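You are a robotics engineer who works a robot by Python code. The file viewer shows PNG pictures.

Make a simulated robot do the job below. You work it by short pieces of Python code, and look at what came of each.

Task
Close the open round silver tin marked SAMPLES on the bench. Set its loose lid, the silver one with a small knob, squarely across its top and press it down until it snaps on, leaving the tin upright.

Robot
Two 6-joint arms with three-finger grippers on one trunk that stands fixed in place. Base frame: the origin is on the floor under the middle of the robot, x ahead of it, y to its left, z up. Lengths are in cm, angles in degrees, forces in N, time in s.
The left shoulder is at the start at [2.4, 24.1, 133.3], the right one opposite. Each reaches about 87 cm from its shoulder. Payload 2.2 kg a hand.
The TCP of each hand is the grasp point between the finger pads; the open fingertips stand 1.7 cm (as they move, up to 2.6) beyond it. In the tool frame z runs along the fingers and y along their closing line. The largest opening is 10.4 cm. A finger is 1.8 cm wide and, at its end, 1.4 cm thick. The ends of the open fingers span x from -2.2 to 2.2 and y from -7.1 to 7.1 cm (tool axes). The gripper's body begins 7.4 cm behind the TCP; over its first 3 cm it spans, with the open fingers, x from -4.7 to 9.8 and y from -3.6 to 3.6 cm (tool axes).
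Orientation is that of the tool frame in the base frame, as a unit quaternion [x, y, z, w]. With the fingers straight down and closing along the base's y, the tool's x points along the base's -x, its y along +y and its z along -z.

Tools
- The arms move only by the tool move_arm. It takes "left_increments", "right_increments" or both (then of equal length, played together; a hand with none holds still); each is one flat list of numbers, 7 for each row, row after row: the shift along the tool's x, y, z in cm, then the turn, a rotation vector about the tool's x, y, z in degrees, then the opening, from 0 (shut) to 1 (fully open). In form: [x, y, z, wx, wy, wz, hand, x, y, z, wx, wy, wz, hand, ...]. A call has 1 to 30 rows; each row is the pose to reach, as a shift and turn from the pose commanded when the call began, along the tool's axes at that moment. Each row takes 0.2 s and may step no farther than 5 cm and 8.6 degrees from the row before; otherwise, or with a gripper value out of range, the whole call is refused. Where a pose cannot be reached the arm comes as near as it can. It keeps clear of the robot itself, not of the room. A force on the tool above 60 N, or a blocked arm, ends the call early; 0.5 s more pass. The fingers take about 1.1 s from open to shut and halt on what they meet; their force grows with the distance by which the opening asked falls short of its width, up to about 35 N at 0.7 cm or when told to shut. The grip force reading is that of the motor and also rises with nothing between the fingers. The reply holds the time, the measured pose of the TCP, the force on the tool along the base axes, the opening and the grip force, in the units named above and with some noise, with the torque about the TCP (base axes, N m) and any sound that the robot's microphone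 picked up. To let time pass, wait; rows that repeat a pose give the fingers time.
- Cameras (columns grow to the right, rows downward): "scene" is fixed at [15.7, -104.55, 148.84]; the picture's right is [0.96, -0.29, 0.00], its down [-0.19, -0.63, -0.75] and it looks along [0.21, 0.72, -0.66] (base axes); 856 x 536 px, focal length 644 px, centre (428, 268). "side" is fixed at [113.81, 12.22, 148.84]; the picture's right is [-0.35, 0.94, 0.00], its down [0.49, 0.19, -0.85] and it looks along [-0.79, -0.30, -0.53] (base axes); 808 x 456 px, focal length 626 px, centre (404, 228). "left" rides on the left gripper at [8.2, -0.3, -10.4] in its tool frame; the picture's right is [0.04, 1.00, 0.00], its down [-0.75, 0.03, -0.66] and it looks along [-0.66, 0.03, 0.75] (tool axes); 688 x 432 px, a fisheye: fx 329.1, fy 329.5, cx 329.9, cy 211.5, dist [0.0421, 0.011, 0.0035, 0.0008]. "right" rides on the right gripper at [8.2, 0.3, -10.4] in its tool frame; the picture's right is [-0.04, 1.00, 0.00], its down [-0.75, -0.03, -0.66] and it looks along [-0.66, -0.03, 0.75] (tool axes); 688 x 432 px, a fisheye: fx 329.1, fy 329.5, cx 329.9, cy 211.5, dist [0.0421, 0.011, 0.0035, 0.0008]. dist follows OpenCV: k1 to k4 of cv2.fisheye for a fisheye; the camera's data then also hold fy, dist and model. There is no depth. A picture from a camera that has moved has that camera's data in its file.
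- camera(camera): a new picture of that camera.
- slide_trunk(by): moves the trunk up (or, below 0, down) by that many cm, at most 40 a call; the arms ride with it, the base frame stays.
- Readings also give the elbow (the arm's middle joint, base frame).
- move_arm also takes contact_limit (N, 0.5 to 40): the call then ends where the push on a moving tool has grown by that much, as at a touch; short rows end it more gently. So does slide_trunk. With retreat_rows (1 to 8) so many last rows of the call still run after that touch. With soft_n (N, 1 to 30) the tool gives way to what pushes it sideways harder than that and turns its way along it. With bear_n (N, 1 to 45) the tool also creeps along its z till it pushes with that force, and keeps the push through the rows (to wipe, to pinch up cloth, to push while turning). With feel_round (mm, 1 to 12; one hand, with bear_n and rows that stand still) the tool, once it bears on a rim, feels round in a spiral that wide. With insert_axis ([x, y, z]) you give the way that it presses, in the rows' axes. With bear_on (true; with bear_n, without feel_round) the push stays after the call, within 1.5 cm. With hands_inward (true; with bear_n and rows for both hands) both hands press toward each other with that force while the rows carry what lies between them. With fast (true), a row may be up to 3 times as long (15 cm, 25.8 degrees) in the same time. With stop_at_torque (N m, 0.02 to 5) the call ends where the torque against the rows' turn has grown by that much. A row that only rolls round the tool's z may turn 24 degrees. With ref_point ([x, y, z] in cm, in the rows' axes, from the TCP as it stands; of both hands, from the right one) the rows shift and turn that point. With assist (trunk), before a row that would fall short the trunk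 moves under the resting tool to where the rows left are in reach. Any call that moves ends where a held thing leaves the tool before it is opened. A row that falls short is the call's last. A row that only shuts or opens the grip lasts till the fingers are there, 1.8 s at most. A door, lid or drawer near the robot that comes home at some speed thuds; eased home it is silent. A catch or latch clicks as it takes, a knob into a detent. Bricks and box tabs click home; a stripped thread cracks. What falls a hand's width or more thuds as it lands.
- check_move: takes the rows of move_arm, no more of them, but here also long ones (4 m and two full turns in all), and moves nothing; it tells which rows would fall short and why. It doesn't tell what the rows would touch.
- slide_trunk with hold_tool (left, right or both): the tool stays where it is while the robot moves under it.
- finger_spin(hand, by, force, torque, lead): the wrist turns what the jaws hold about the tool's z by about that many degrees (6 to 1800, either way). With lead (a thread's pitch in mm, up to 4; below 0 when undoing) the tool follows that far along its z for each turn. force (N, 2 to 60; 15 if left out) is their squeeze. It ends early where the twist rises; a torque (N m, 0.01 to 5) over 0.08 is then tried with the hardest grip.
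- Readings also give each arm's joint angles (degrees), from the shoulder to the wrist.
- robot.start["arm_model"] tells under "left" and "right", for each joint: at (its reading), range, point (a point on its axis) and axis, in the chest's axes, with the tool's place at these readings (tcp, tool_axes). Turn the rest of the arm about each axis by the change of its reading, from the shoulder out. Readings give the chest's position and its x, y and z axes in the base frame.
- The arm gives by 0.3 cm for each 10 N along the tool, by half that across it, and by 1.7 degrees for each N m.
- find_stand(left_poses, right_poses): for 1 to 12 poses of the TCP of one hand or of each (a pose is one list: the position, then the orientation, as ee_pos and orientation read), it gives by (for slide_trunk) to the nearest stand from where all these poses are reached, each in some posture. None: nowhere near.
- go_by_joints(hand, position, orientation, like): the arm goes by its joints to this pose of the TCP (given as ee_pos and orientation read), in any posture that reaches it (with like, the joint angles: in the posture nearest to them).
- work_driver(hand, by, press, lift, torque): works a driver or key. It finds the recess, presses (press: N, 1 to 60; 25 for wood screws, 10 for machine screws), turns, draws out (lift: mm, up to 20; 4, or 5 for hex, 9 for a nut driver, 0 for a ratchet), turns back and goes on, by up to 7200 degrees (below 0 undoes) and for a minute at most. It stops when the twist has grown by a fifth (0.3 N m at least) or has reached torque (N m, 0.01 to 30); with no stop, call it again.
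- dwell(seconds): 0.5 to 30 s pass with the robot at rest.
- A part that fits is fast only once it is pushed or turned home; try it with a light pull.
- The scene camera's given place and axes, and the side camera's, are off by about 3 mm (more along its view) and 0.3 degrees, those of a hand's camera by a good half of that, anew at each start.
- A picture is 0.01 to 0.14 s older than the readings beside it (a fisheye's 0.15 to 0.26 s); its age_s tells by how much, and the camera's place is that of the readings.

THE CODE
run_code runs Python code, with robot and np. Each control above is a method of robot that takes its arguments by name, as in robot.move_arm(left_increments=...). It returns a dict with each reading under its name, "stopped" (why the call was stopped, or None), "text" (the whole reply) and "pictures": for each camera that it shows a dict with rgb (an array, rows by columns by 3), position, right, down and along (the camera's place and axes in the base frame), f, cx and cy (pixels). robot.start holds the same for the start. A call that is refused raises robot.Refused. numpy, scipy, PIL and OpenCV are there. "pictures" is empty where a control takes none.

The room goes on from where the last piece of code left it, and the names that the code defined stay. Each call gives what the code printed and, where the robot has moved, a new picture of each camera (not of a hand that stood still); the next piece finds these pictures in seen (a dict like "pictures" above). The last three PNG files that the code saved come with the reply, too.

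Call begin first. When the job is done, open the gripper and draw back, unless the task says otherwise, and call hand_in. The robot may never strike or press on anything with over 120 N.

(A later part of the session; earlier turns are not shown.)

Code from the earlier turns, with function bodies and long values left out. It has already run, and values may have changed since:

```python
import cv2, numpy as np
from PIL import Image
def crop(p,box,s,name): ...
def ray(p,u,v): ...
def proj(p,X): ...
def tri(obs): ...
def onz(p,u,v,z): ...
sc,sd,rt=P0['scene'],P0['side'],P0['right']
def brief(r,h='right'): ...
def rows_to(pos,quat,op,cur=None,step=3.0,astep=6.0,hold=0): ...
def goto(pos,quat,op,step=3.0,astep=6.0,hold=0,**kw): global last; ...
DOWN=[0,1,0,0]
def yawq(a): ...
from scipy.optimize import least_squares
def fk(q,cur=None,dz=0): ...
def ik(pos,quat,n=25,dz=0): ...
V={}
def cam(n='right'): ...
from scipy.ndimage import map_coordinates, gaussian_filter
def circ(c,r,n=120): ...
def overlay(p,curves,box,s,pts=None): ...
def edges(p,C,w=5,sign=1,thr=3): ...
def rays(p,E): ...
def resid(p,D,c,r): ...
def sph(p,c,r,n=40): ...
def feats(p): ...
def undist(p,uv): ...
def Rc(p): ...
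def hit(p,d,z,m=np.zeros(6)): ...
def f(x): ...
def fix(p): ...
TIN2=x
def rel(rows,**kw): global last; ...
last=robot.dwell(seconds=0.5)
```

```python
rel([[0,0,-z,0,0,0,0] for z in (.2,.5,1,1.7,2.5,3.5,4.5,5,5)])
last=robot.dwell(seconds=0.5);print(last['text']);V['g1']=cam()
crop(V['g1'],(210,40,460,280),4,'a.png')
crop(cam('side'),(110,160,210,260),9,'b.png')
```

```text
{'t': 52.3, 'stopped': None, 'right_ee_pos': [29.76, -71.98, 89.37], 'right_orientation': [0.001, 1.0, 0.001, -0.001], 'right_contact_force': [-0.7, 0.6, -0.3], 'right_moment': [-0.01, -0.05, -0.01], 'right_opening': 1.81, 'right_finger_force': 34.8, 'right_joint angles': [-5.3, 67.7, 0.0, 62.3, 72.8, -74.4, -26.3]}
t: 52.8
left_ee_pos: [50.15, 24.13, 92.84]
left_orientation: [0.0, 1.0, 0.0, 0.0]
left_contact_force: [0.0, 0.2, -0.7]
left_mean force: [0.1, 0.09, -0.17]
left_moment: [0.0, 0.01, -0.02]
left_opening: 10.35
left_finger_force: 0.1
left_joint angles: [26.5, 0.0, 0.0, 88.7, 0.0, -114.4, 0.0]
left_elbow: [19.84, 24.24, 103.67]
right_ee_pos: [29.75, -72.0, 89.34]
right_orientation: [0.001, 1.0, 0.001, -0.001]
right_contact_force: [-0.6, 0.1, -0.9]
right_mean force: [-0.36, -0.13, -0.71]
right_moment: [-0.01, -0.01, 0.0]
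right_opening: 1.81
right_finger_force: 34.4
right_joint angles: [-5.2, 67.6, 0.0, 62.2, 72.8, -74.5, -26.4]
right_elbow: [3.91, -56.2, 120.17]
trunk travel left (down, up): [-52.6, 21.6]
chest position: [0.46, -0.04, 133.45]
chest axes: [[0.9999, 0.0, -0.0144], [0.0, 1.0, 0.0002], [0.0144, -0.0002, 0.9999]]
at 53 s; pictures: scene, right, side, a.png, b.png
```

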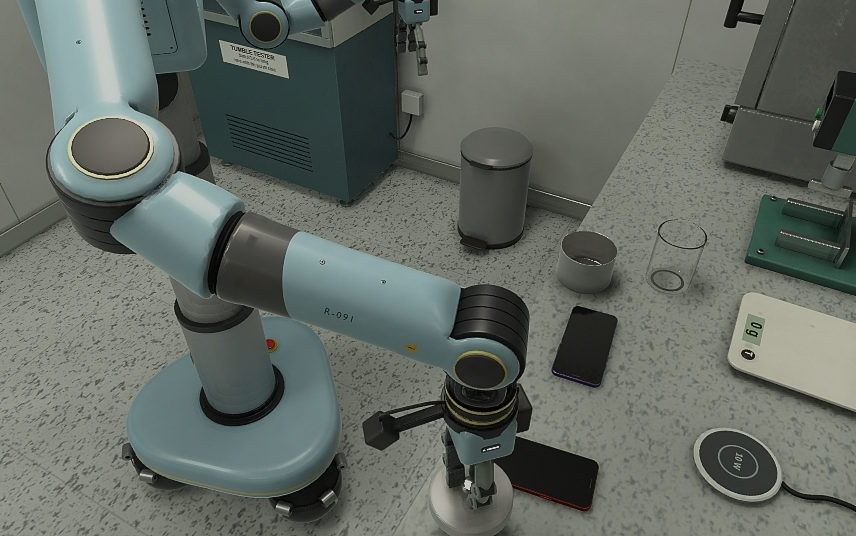

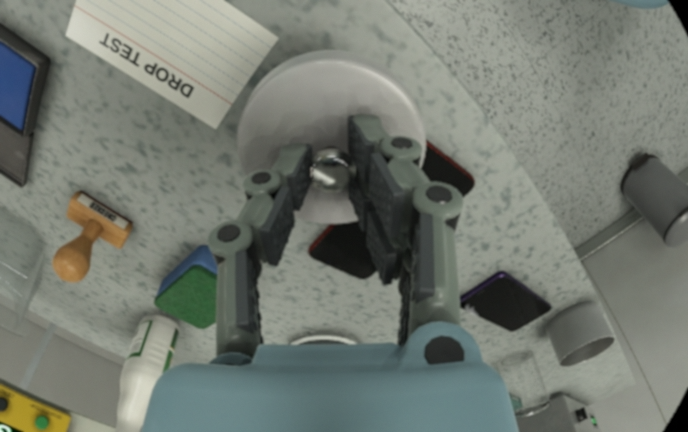

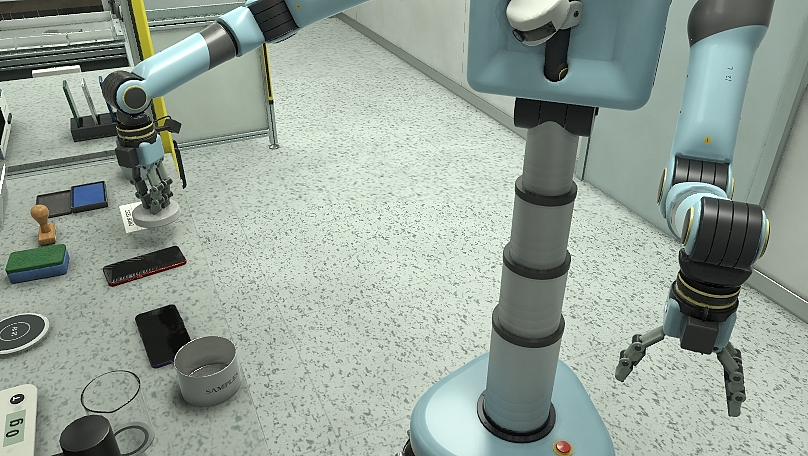

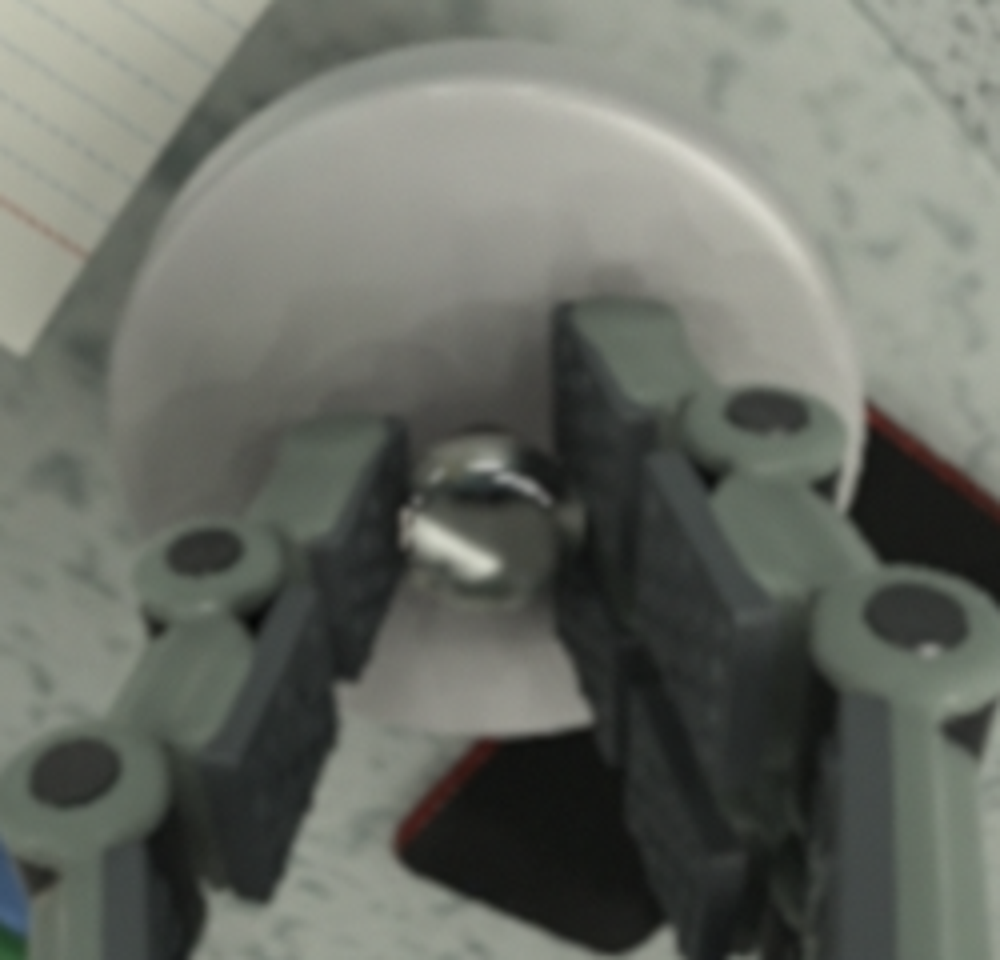

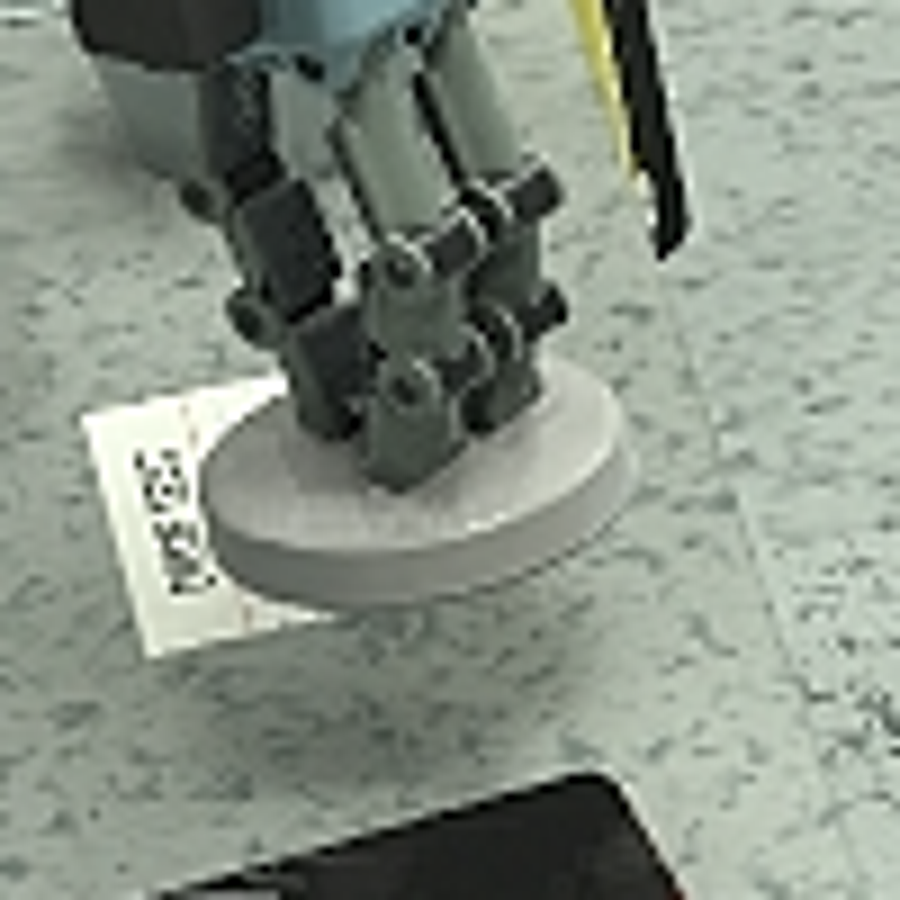

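```python
r=goto([33,-70,94],DOWN,0,step=1.5)
print(robot.check_move(right_increments=rows_to([56,-44.5,94],DOWN,0,step=2))['text'])
r=goto([56,-44.5,94],DOWN,0,step=2,hold=2)
robot.dwell(seconds=0.5);V['c0']=cam()
r=goto([61.1,-37.95,93],DOWN,0,step=1.2,hold=2)
last=robot.dwell(seconds=0.5);V['c1']=cam();SC1=cam('scene');SD1=cam('side')
crop(V['c1'],(210,10,460,250),4,'a.png')
crop(SC1,(535,180,645,310),7,'b.png')
crop(SD1,(150,280,270,420),7,'c.png')
```

```text
{'t': 54.2, 'stopped': None, 'right_ee_pos': [33.11, -69.98, 94.28], 'right_orientation': [-0.001, 1.0, -0.002, 0.0], 'right_contact_force': [-0.3, 0.4, 0.0], 'right_moment': [0.0, -0.03, -0.01], 'right_opening': 1.81, 'right_finger_force': 34.6, 'right_joint angles': [-2.2, 70.4, 0.0, 68.7, 72.5, -80.0, -20.4]}
every row is in reach
{'t': 58.7, 'stopped': None, 'right_ee_pos': [55.87, -44.38, 93.79], 'right_orientation': [-0.001, 1.0, -0.002, 0.0], 'right_contact_force': [-0.9, 0.2, 0.1], 'right_moment': [0.01, 0.0, 0.01], 'right_opening': 1.81, 'right_finger_force': 34.7, 'right_joint angles': [40.5, 22.8, 0.0, 61.4, 17.6, -102.6, -11.1]}
{'t': 61.2, 'stopped': None, 'right_ee_pos': [61.22, -38.1, 93.1], 'right_orientation': [0.0, 1.0, 0.003, 0.002], 'right_contact_force': [0.8, -0.4, -0.9], 'right_moment': [0.01, 0.01, 0.0], 'right_opening': 1.81, 'right_finger_force': 34.7, 'right_joint angles': [50.5, 13.8, 0.0, 45.3, 9.2, -95.6, -9.7]}
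at 62 s; pictures: scene, right, side, a.png, b.png, c.png
```

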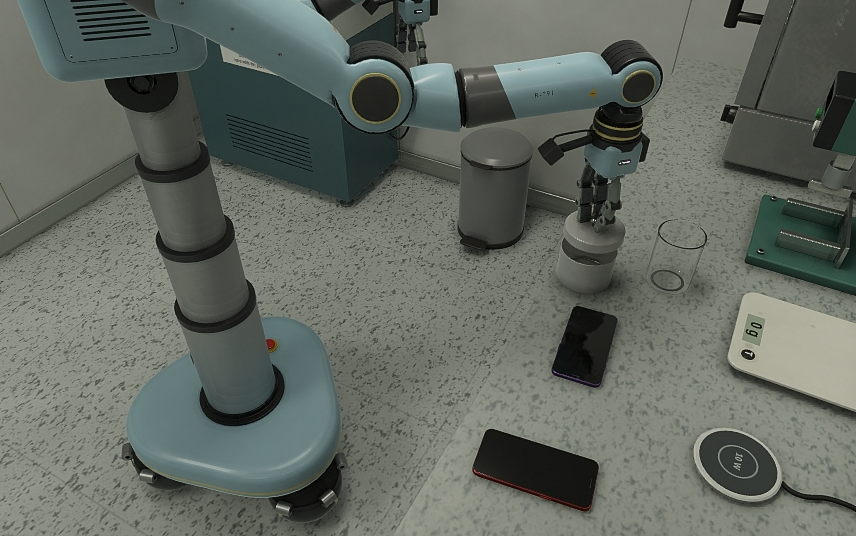

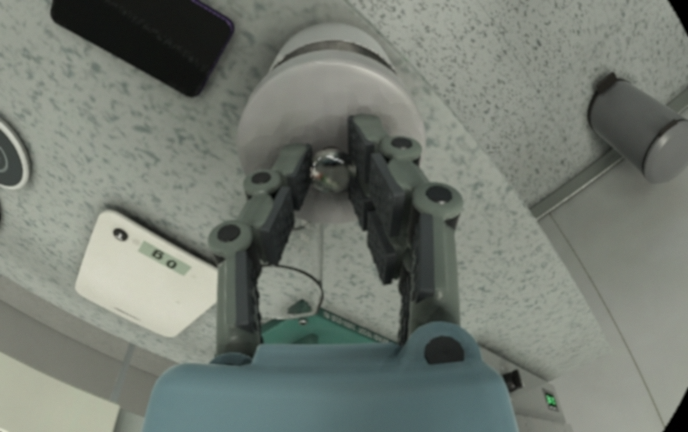

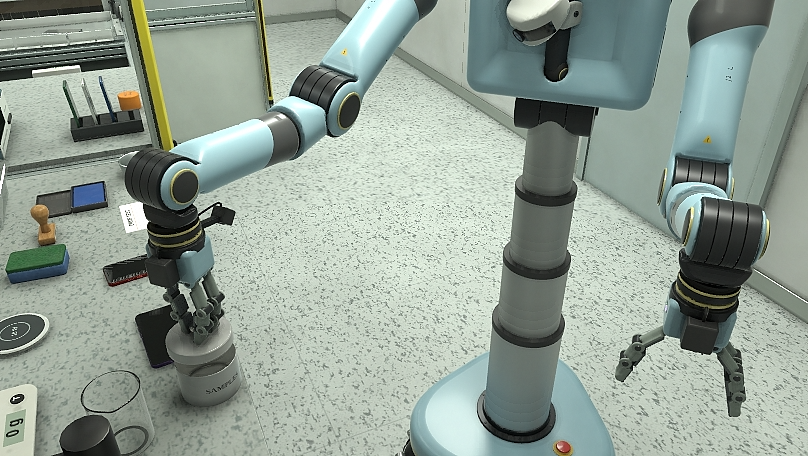

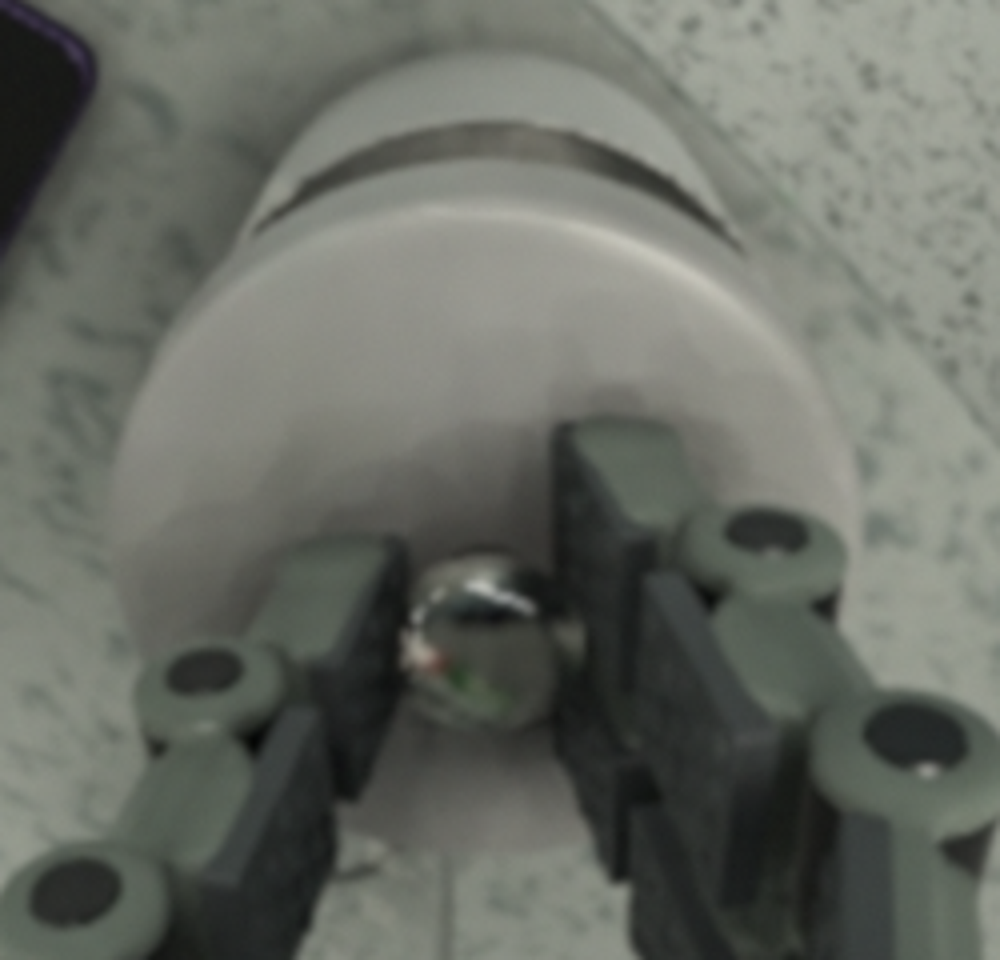

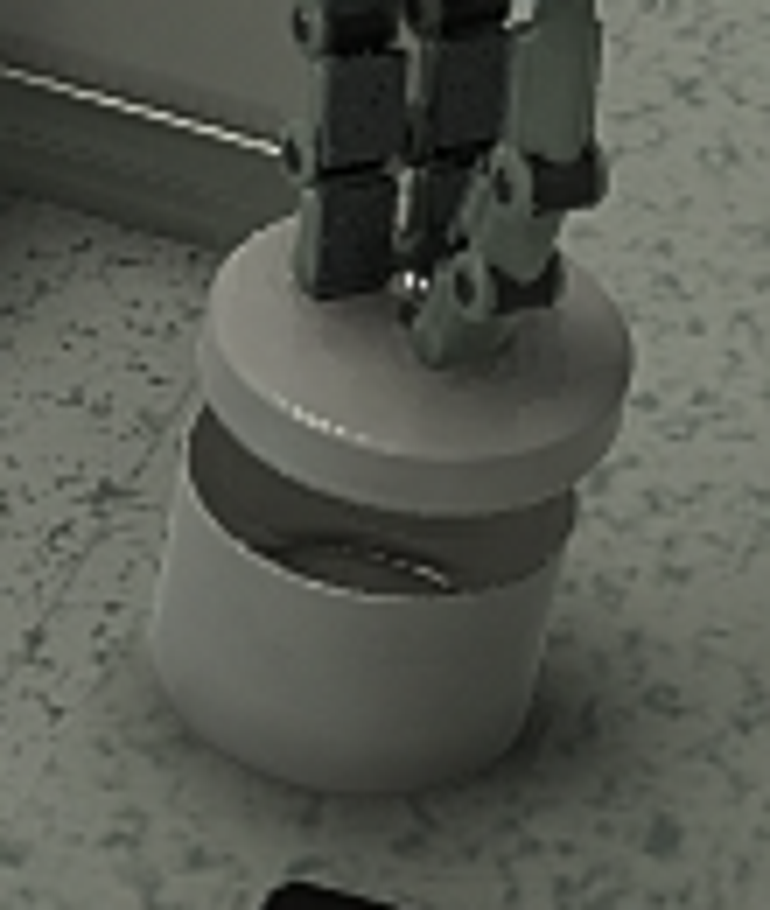

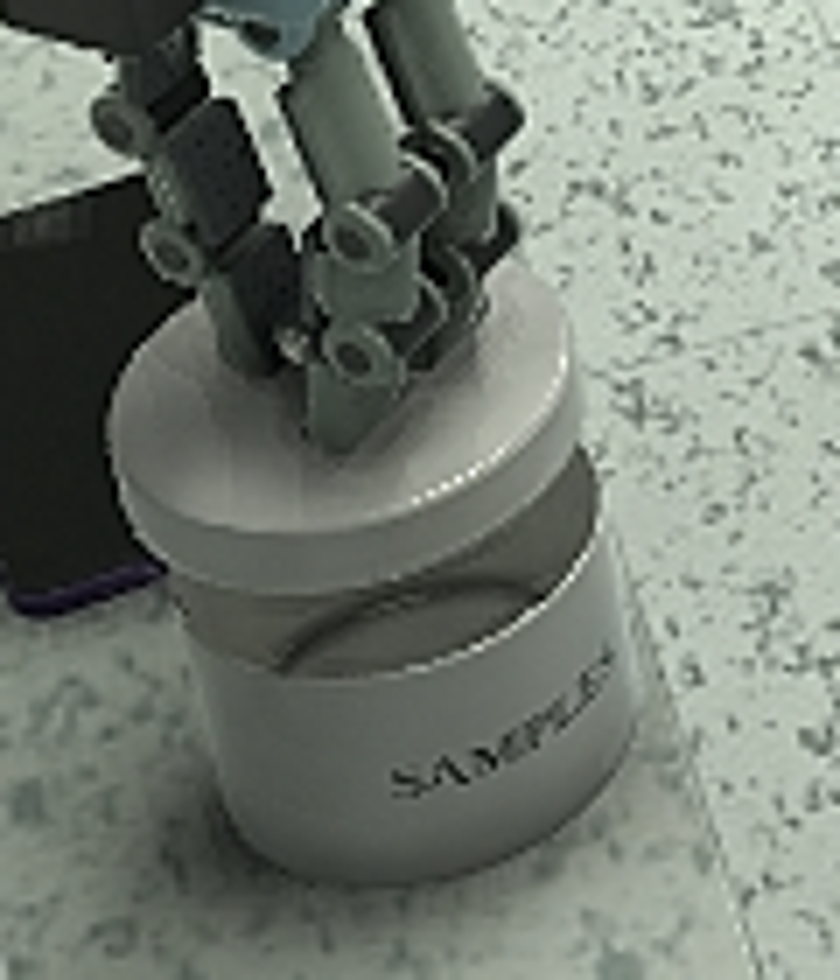

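```python
rel([[0,0,z,0,0,0,0] for z in (.5,1,1.5,1.9,1.9,1.9)],contact_limit=3)
last=robot.dwell(seconds=0.7);brief(last)
def avg(n,k=3):
    ps=[cam(n) for i in range(k)];p=dict(ps[0]);p['rgb']=np.mean([q['rgb'] for q in ps],0).round().astype(np.uint8)
    for a in ('position','right','down','along'): p[a]=np.mean([q[a] for q in ps],0)
    return p
H2,SC2,SD2=fix(avg('right')),avg('scene'),avg('side')
tcp=np.array(last['right_ee_pos'])
# tin rim in the fixed cameras (start pictures, unoccluded)
def fitrim(ps,x,ws=(3,2,2),sign=0):
    for w in ws:
        Es=[edges(p,circ(x[:3],x[3]),w,sign) for p in ps];Ds=[rays(p,e) for p,e in zip(ps,Es)]
        s=least_squares(lambda x:np.concatenate([resid(p,d,x[:3],x[3]) for p,d in zip(ps,Ds)]),x,loss='soft_l1',f_scale=.03);x=s.x
    return x,np.median(np.abs(s.fun))
TF,e=fitrim([sc,sd],np.array([61.46,-38.08,85.6,4.25]));print('tin in fixed cams',TF,e)
off=TF[:3]-TIN2[:3]
def cv(c,tin): return [circ(tin[:3],tin[3],50),circ(c-[0,0,2.65],4.55,50),circ(c-[0,0,4.1],4.55,50)]
Image.fromarray(overlay(H2,cv(tcp,TIN2),(210,10,460,250),4)).save('a.png')
Image.fromarray(overlay(SC2,cv(tcp+off,TF),(545,200,640,300),9)).save('b.png')
Image.fromarray(overlay(SD2,cv(tcp+off,TF),(155,310,260,415),9)).save('c.png')
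```

```text
{'t': 63.1, 'stopped': None, 'right_ee_pos': [61.15, -38.08, 91.22], 'right_orientation': [0.0, 1.0, 0.003, 0.002], 'right_contact_force': [-1.0, 0.5, -0.3], 'right_moment': [-0.01, 0.01, -0.03], 'right_opening': 1.81, 'right_finger_force': 34.7, 'right_joint angles': [51.1, 13.5, 0.0, 41.0, 8.9, -91.9, -10.2]}
{'t': 63.8, 'stopped': None, 'right_ee_pos': [61.15, -38.09, 91.22], 'right_orientation': [0.0, 1.0, 0.003, 0.002], 'right_contact_force': [0.1, -0.1, -0.2], 'right_moment': [0.02, -0.01, 0.02], 'right_opening': 1.81, 'right_finger_force': 34.5, 'right_joint angles': [51.1, 13.5, 0.0, 41.0, 8.9, -91.9, -10.2]}
tin in fixed cams [ 61.37881661 -38.07297245  85.84666436   4.12470095] 0.047015646244273235
at 64 s; pictures: scene, right, side, a.png, b.png, c.png
```

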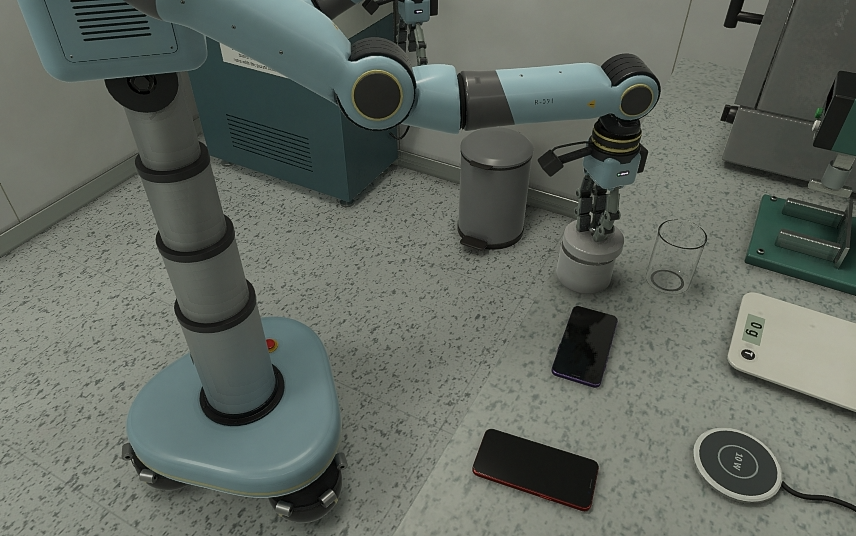

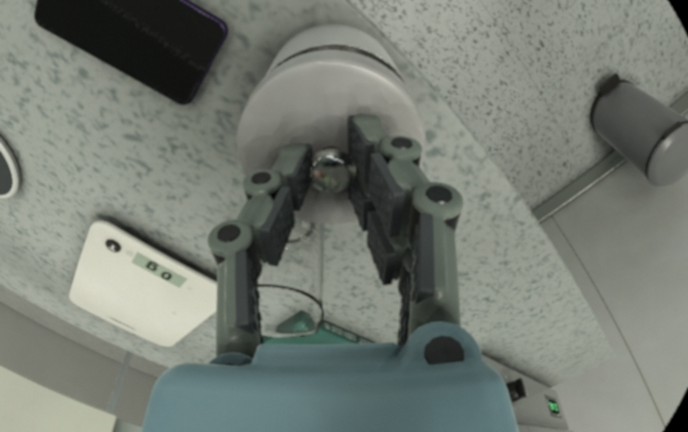

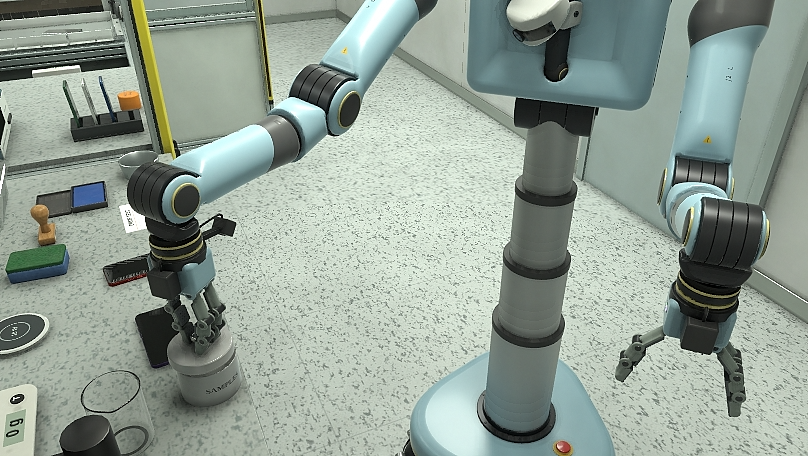

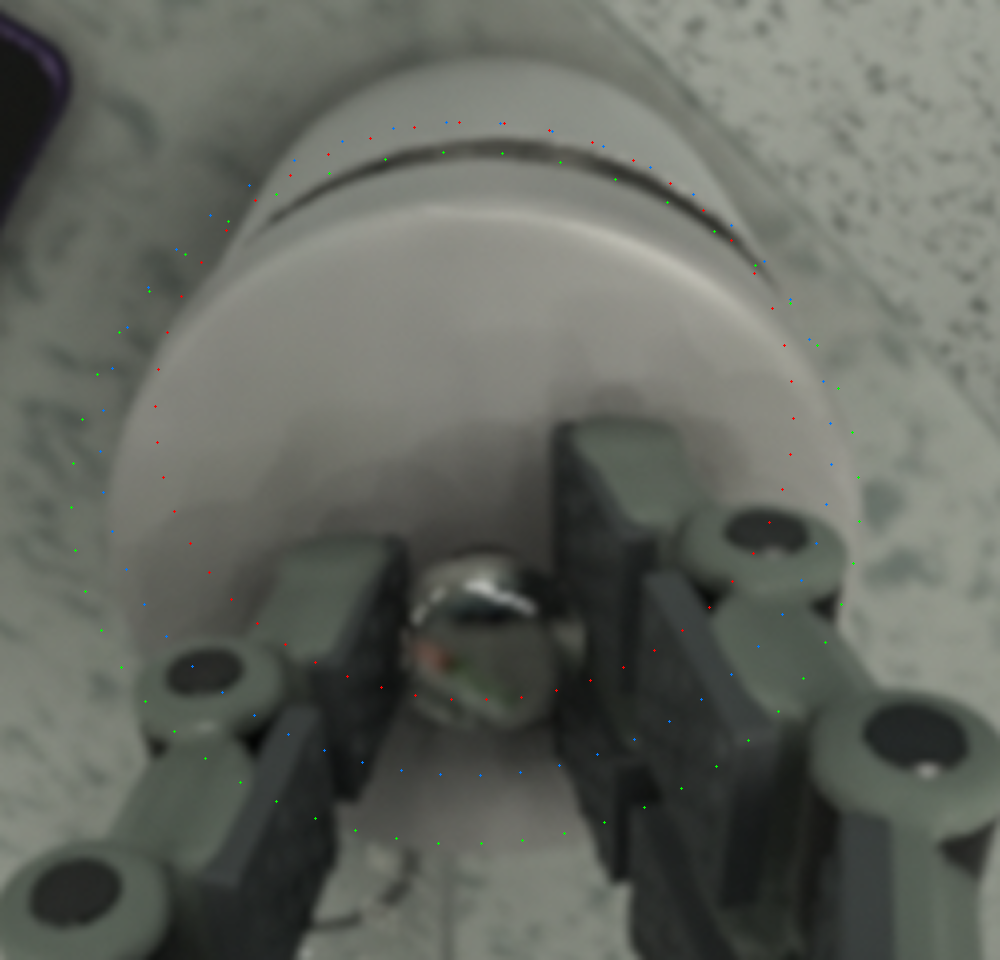

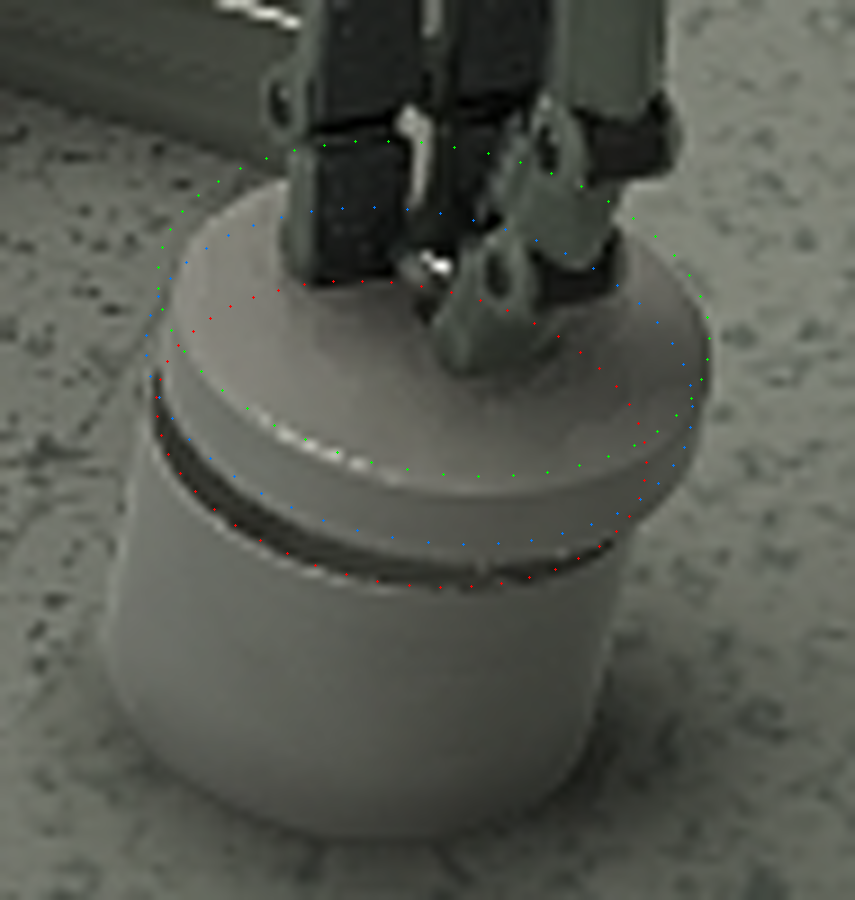

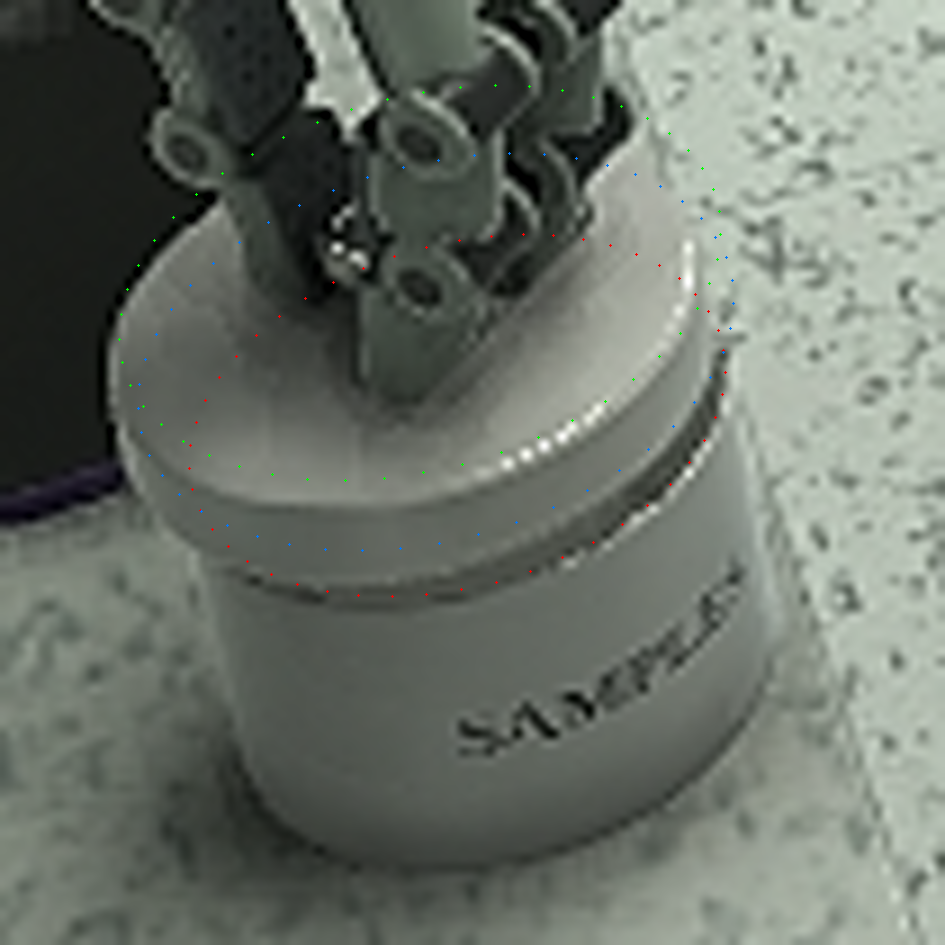

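```python
def arc(c,r,a0,a1,n=60):
    a=np.radians(np.linspace(a0,a1,n));return np.stack([c[0]+r*np.cos(a),c[1]+r*np.sin(a),np.full(n,c[2])],1)
def aedges(p,c,r,a0,a1,w,sign,thr=1.0,sig=.5,n=50):
    g=gaussian_filter(p['rgb'].astype(float).mean(2),sig);C=arc(c,r,a0,a1,n);uv=proj(p,C);cen=proj(p,np.array(c))[0]
    t=np.gradient(uv,axis=0);nn=np.stack([t[:,1],-t[:,0]],1);nn/=np.linalg.norm(nn,axis=1)[:,None]
    nn*=np.sign(((uv-cen)*nn).sum(1))[:,None];ss=np.arange(-w,w+.01,.05);out=[]
    from scipy.ndimage import spline_filter
    g=spline_filter(g)
    for a,b in zip(uv,nn):
        q=a+ss[:,None]*b;pr=map_coordinates(g,[q[:,1],q[:,0]],order=3,mode='nearest',prefilter=False);d=np.gradient(pr,.05)
        d=np.abs(d) if sign==0 else d*sign;i=d.argmax()
        if d[i]>thr and 2<i<len(ss)-3: out.append(q[i])
    return np.array(out)
def az(p,c): d=p['position']-c;return np.degrees(np.arctan2(d[1],d[0]))
# tin rim, inner edge, per fixed camera
x=TF.copy()
for w in (2,1.5,1.5):
    Es=[aedges(p,x[:3],x[3],0,360,w,1,3,n=100) for p in (sc,sd)];Ds=[rays(p,e) for p,e in zip((sc,sd),Es)]
    s=least_squares(lambda x:np.concatenate([resid(p,d,x[:3],x[3]) for p,d in zip((sc,sd),Ds)]),x,loss='soft_l1',f_scale=.03);x=s.x
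print('tin',x,np.median(abs(s.fun)));TF=x
TC={}
for nme,p,d in zip(('scene','side'),(sc,sd),Ds):
    s=least_squares(lambda y:resid(p,d,[y[0],y[1],TF[2]],y[2]),TF[[0,1,3]],loss='soft_l1',f_scale=.03);print(nme,s.x);TC[nme]=s.x
def shifted(p,n):
    q=dict(p);q['position']=p['position']+np.r_[TF[:2]-TC[n][:2],0];return q
def fitlid(SC,SD,x0,show=True):
    ps=[shifted(SC,'scene'),shifted(SD,'side')];x=np.array(x0,float)
    for w in (2.5,1.5,1.5):
        obs=[]
        for p in ps:
            a=az(p,x[:3])
            eb=aedges(p,x[:3],x[3],a-55,a+55,w,-1,2)
            et=aedges(p,x[:3]+[0,0,x[4]],x[3],a-45,a+45,w,-1,1)
            e1=aedges(p,x[:3]+[0,0,x[4]],x[3],a+95,a+135,w,0,1.5,n=20)
            e2=aedges(p,x[:3]+[0,0,x[4]],x[3],a-135,a-95,w,0,1.5,n=20)
            obs.append((p,eb,et,np.vstack([e for e in (e1,e2) if len(e)])))
        DD=[(p,rays(p,eb),rays(p,np.vstack([et,es]))) for p,eb,et,es in obs]
        s=least_squares(lambda x:np.concatenate([np.r_[resid(p,db,x[:3],x[3]),resid(p,dt,x[:3]+[0,0,x[4]],x[3])] for p,db,dt in DD]),x,loss='soft_l1',f_scale=.03);x=s.x
    print('lid',x,np.median(abs(s.fun)),'offset',x[:3]-TF[:3])
    if show:
        ims=[overlay(p,[circ(TF[:3],TF[3],50),circ(x[:3],x[3],50),circ(x[:3]+[0,0,x[4]],x[3],50)],b,8,np.vstack([eb,et,es])) for (p,eb,et,es),b in zip(obs,[(545,205,640,300),(160,315,255,410)])]
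        Image.fromarray(np.hstack(ims)).save('b.png')
    return x
LF=fitlid(SC2,SD2,[61.55,-38.2,86.8,4.45,1.4])
```

```text
tin [ 61.38711801 -38.07403589  85.83173003   4.14221014] 0.046350686833964705
scene [ 61.34657649 -38.02773403   4.14790845]
side [ 61.43549954 -38.10666926   4.15577734]
lid [ 61.6686693  -38.28406188  86.69628059   4.46105628   1.52989531] 0.03459455239578624 offset [ 0.28155129 -0.21002599  0.86455056]
at 64 s; pictures: b.png
```

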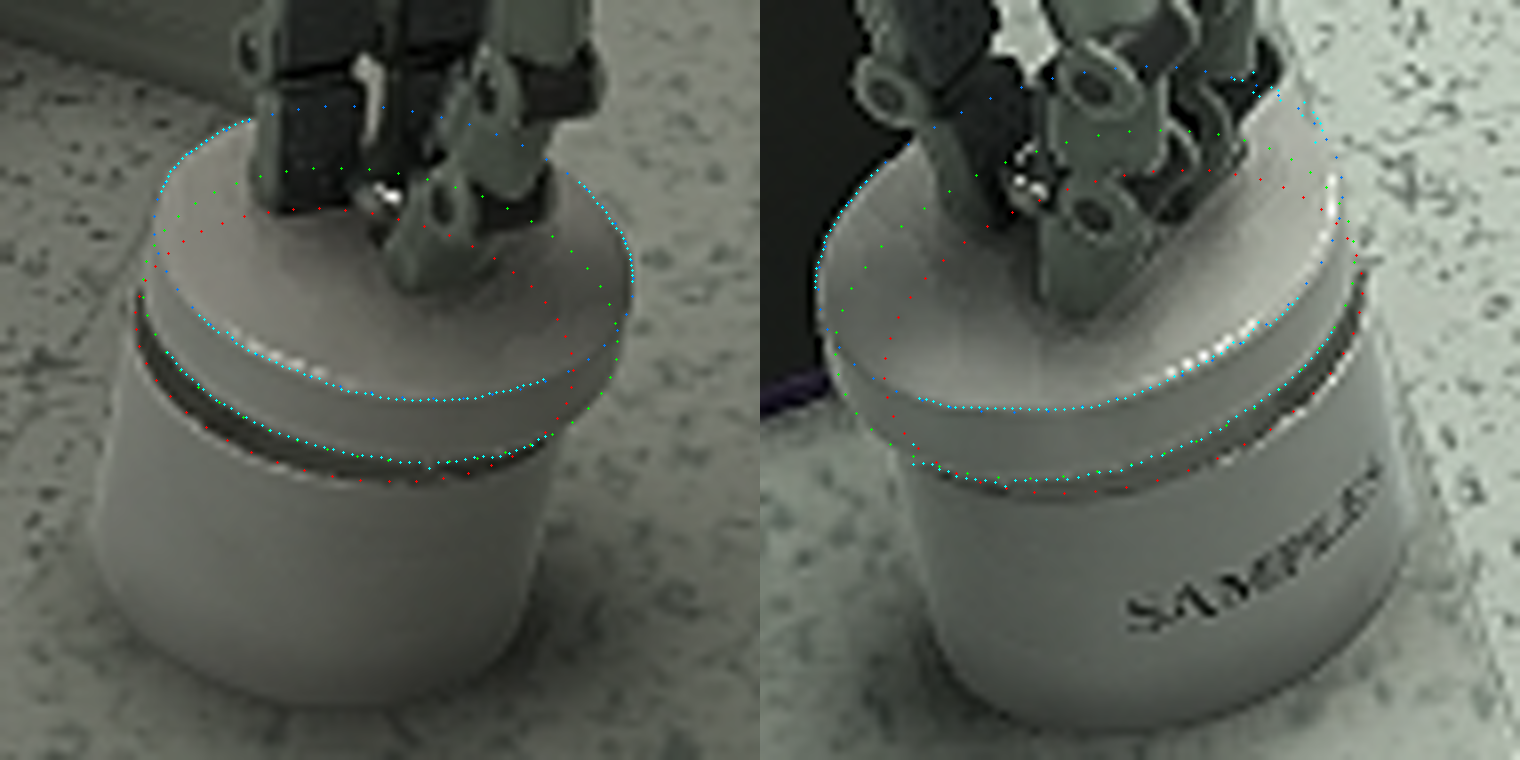

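```python
rel([[.14,.1,.1,0,0,0,0],[.28,.21,.25,0,0,0,0],[.28,.21,.25,0,0,0,0],[.28,.21,.25,0,0,0,0]])
last=robot.dwell(seconds=0.7);brief(last)
H3,SC3,SD3=fix(avg('right')),avg('scene'),avg('side')
LF=fitlid(SC3,SD3,[61.39,-38.07,86.45,4.46,1.53])
crop(H3,(230,10,440,130),5,'a.png')
```

```text
{'t': 64.9, 'stopped': None, 'right_ee_pos': [61.0, -37.93, 90.88], 'right_orientation': [0.0, 1.0, 0.003, 0.002], 'right_contact_force': [-0.7, -0.4, 0.5], 'right_moment': [0.0, -0.02, 0.04], 'right_opening': 1.81, 'right_finger_force': 34.8, 'right_joint angles': [50.0, 13.4, 0.0, 42.5, 9.1, -92.3, -9.9]}
{'t': 65.6, 'stopped': None, 'right_ee_pos': [61.01, -37.94, 90.89], 'right_orientation': [0.0, 1.0, 0.003, 0.002], 'right_contact_force': [0.1, -0.6, -0.8], 'right_moment': [0.03, 0.02, 0.0], 'right_opening': 1.81, 'right_finger_force': 35.5, 'right_joint angles': [50.0, 13.4, 0.0, 42.5, 9.1, -92.3, -9.9]}
lid [ 61.35065932 -38.07727707  86.3361767    4.45697305   1.53518724] 0.038591891061841466 offset [-0.03645869 -0.00324119  0.50444667]
at 66 s; pictures: scene, right, side, b.png, a.png
```

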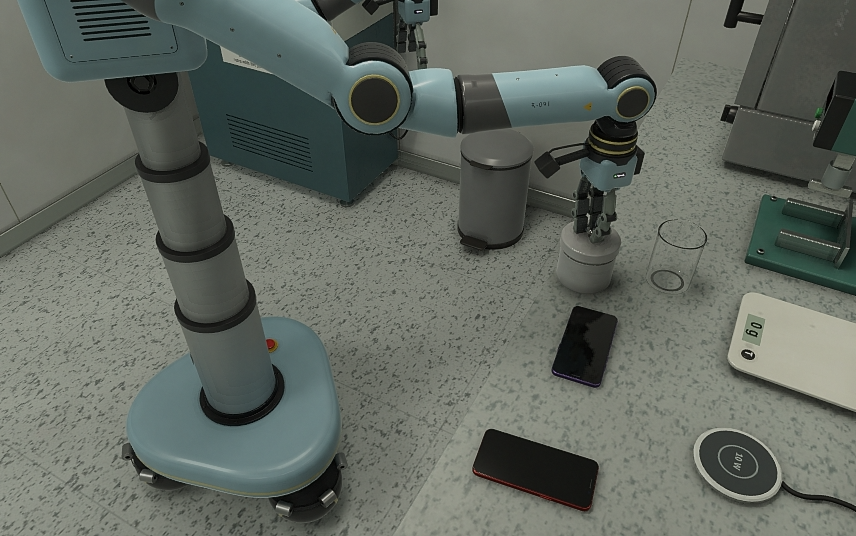

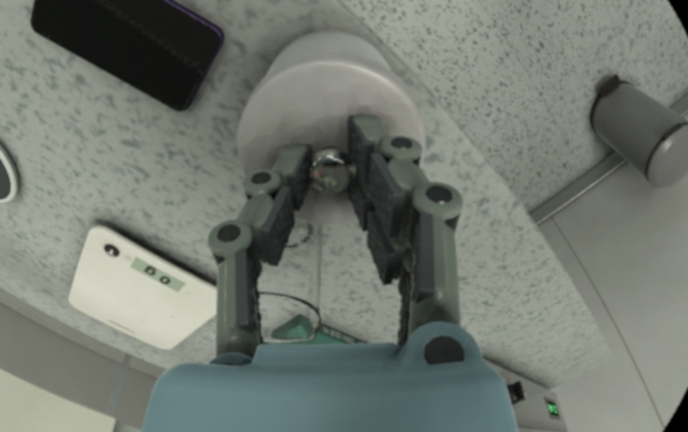

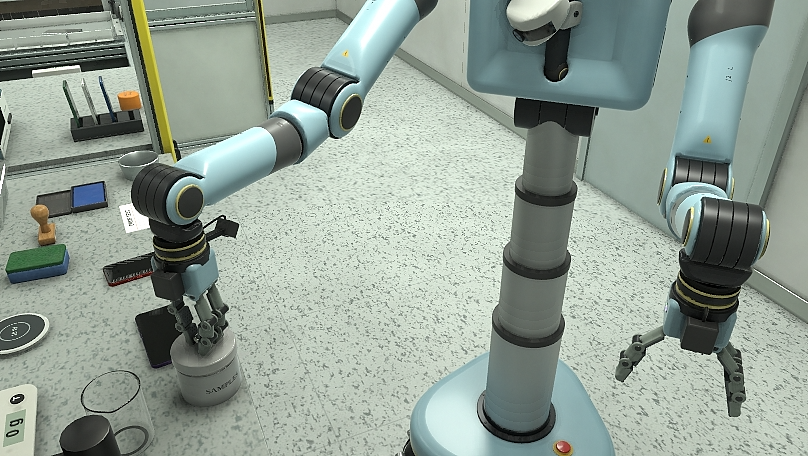

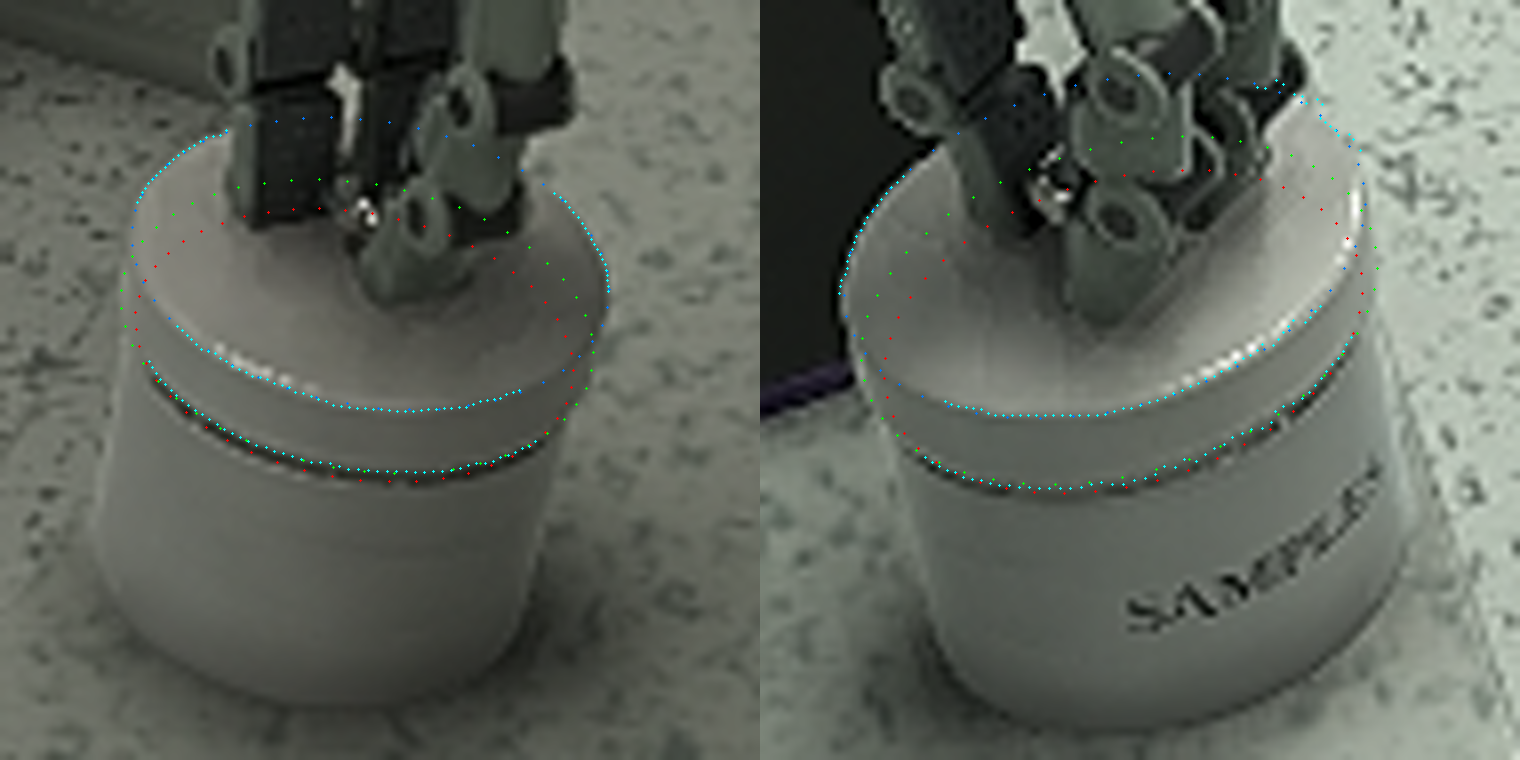

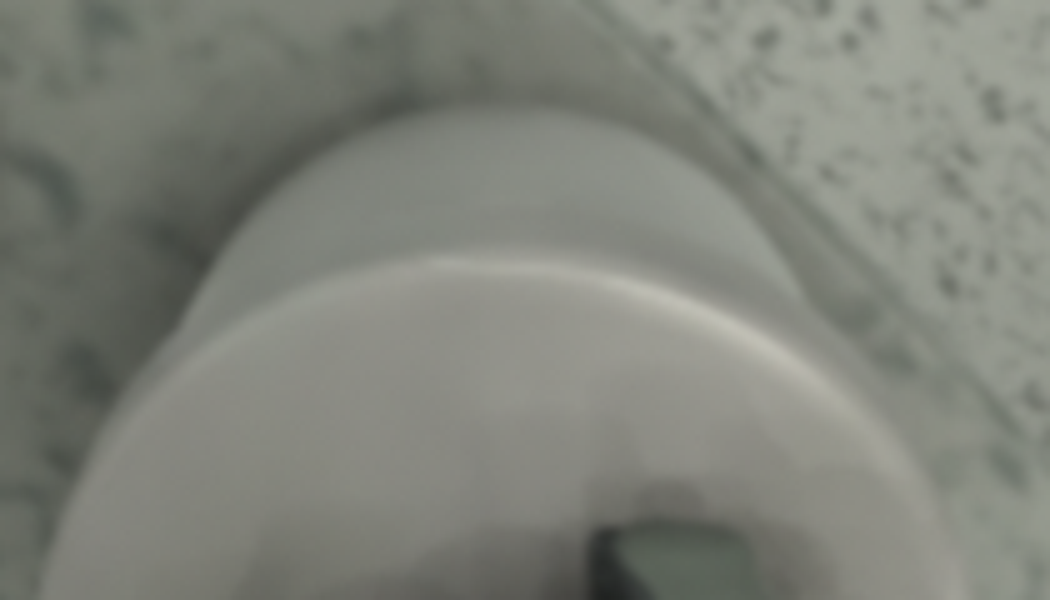

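```python
r=rel([[0,0,.1*i,0,0,0,0] for i in range(1,23)],contact_limit=4)
print(r['text'])
last=robot.dwell(seconds=0.7);brief(last);print(last['right_mean force'])
H4,SC4,SD4=fix(avg('right')),avg('scene'),avg('side')
LF=fitlid(SC4,SD4,[61.39,-38.07,86.34-(90.89-last['right_ee_pos'][2]),4.46,1.53])
```

```text
{'t': 70.7, 'stopped': "stopped in row 22 (right hand): the force on the tool changed by as much as was asked; the commanded pose now lies on the row's line, as far along as the tool got", 'right_ee_pos': [60.88, -37.9, 89.03], 'right_orientation': [0.0, 1.0, 0.001, 0.001], 'right_contact_force': [0.7, -0.5, 1.1], 'right_moment': [-0.08, 0.0, 0.01], 'right_opening': 1.81, 'right_finger_force': 34.6, 'right_joint angles': [50.2, 13.1, 0.0, 38.7, 8.6, -88.8, -10.2]}
t: 70.7
left_ee_pos: [50.16, 24.15, 92.83]
left_orientation: [0.0, 1.0, 0.0, -0.001]
left_contact_force: [-0.4, -0.4, 0.2]
left_moment: [0.0, -0.02, 0.03]
left_opening: 10.35
left_finger_force: 0.1
left_joint angles: [26.5, 0.0, 0.0, 88.7, 0.0, -114.4, 0.0]
left_elbow: [19.84, 24.24, 103.67]
right_ee_pos: [60.88, -37.9, 89.03]
right_orientation: [0.0, 1.0, 0.001, 0.001]
right_contact_force: [0.7, -0.5, 1.1]
right_moment: [-0.08, 0.0, 0.01]
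right_opening: 1.81
right_finger_force: 34.6
right_joint angles: [50.2, 13.1, 0.0, 38.7, 8.6, -88.8, -10.2]
right_elbow: [29.57, -31.88, 113.68]
right joints allow a turn about the tool's z of: [180.0, -160.0]
trunk travel left (down, up): [-52.6, 21.6]
chest position: [0.48, -0.02, 133.45]
chest axes: [[0.9999, 0.0001, -0.0146], [-0.0001, 1.0, 0.0001], [0.0146, -0.0001, 0.9999]]
heard: snap
stopped in row 22 (right hand): the force on the tool changed by as much as was asked; the commanded pose now lies on the row's line, as far along as the tool got
{'t': 71.4, 'stopped': None, 'right_ee_pos': [60.86, -37.89, 89.03], 'right_orientation': [-0.001, 1.0, 0.001, 0.001], 'right_contact_force': [1.5, -1.5, 1.5], 'right_moment': [-0.09, 0.01, 0.01], 'right_opening': 1.81, 'right_finger_force': 34.6, 'right_joint angles': [50.2, 13.1, 0.0, 38.8, 8.7, -88.8, -10.2]}
[1.15, -0.12, 1.12]
lid [ 61.25637489 -38.02227157  84.56934846   4.46603584   1.41808009] 0.04002515424740949 offset [-0.13074312  0.05176431 -1.26238157]
at 71 s; pictures: scene, right, side, b.png
```

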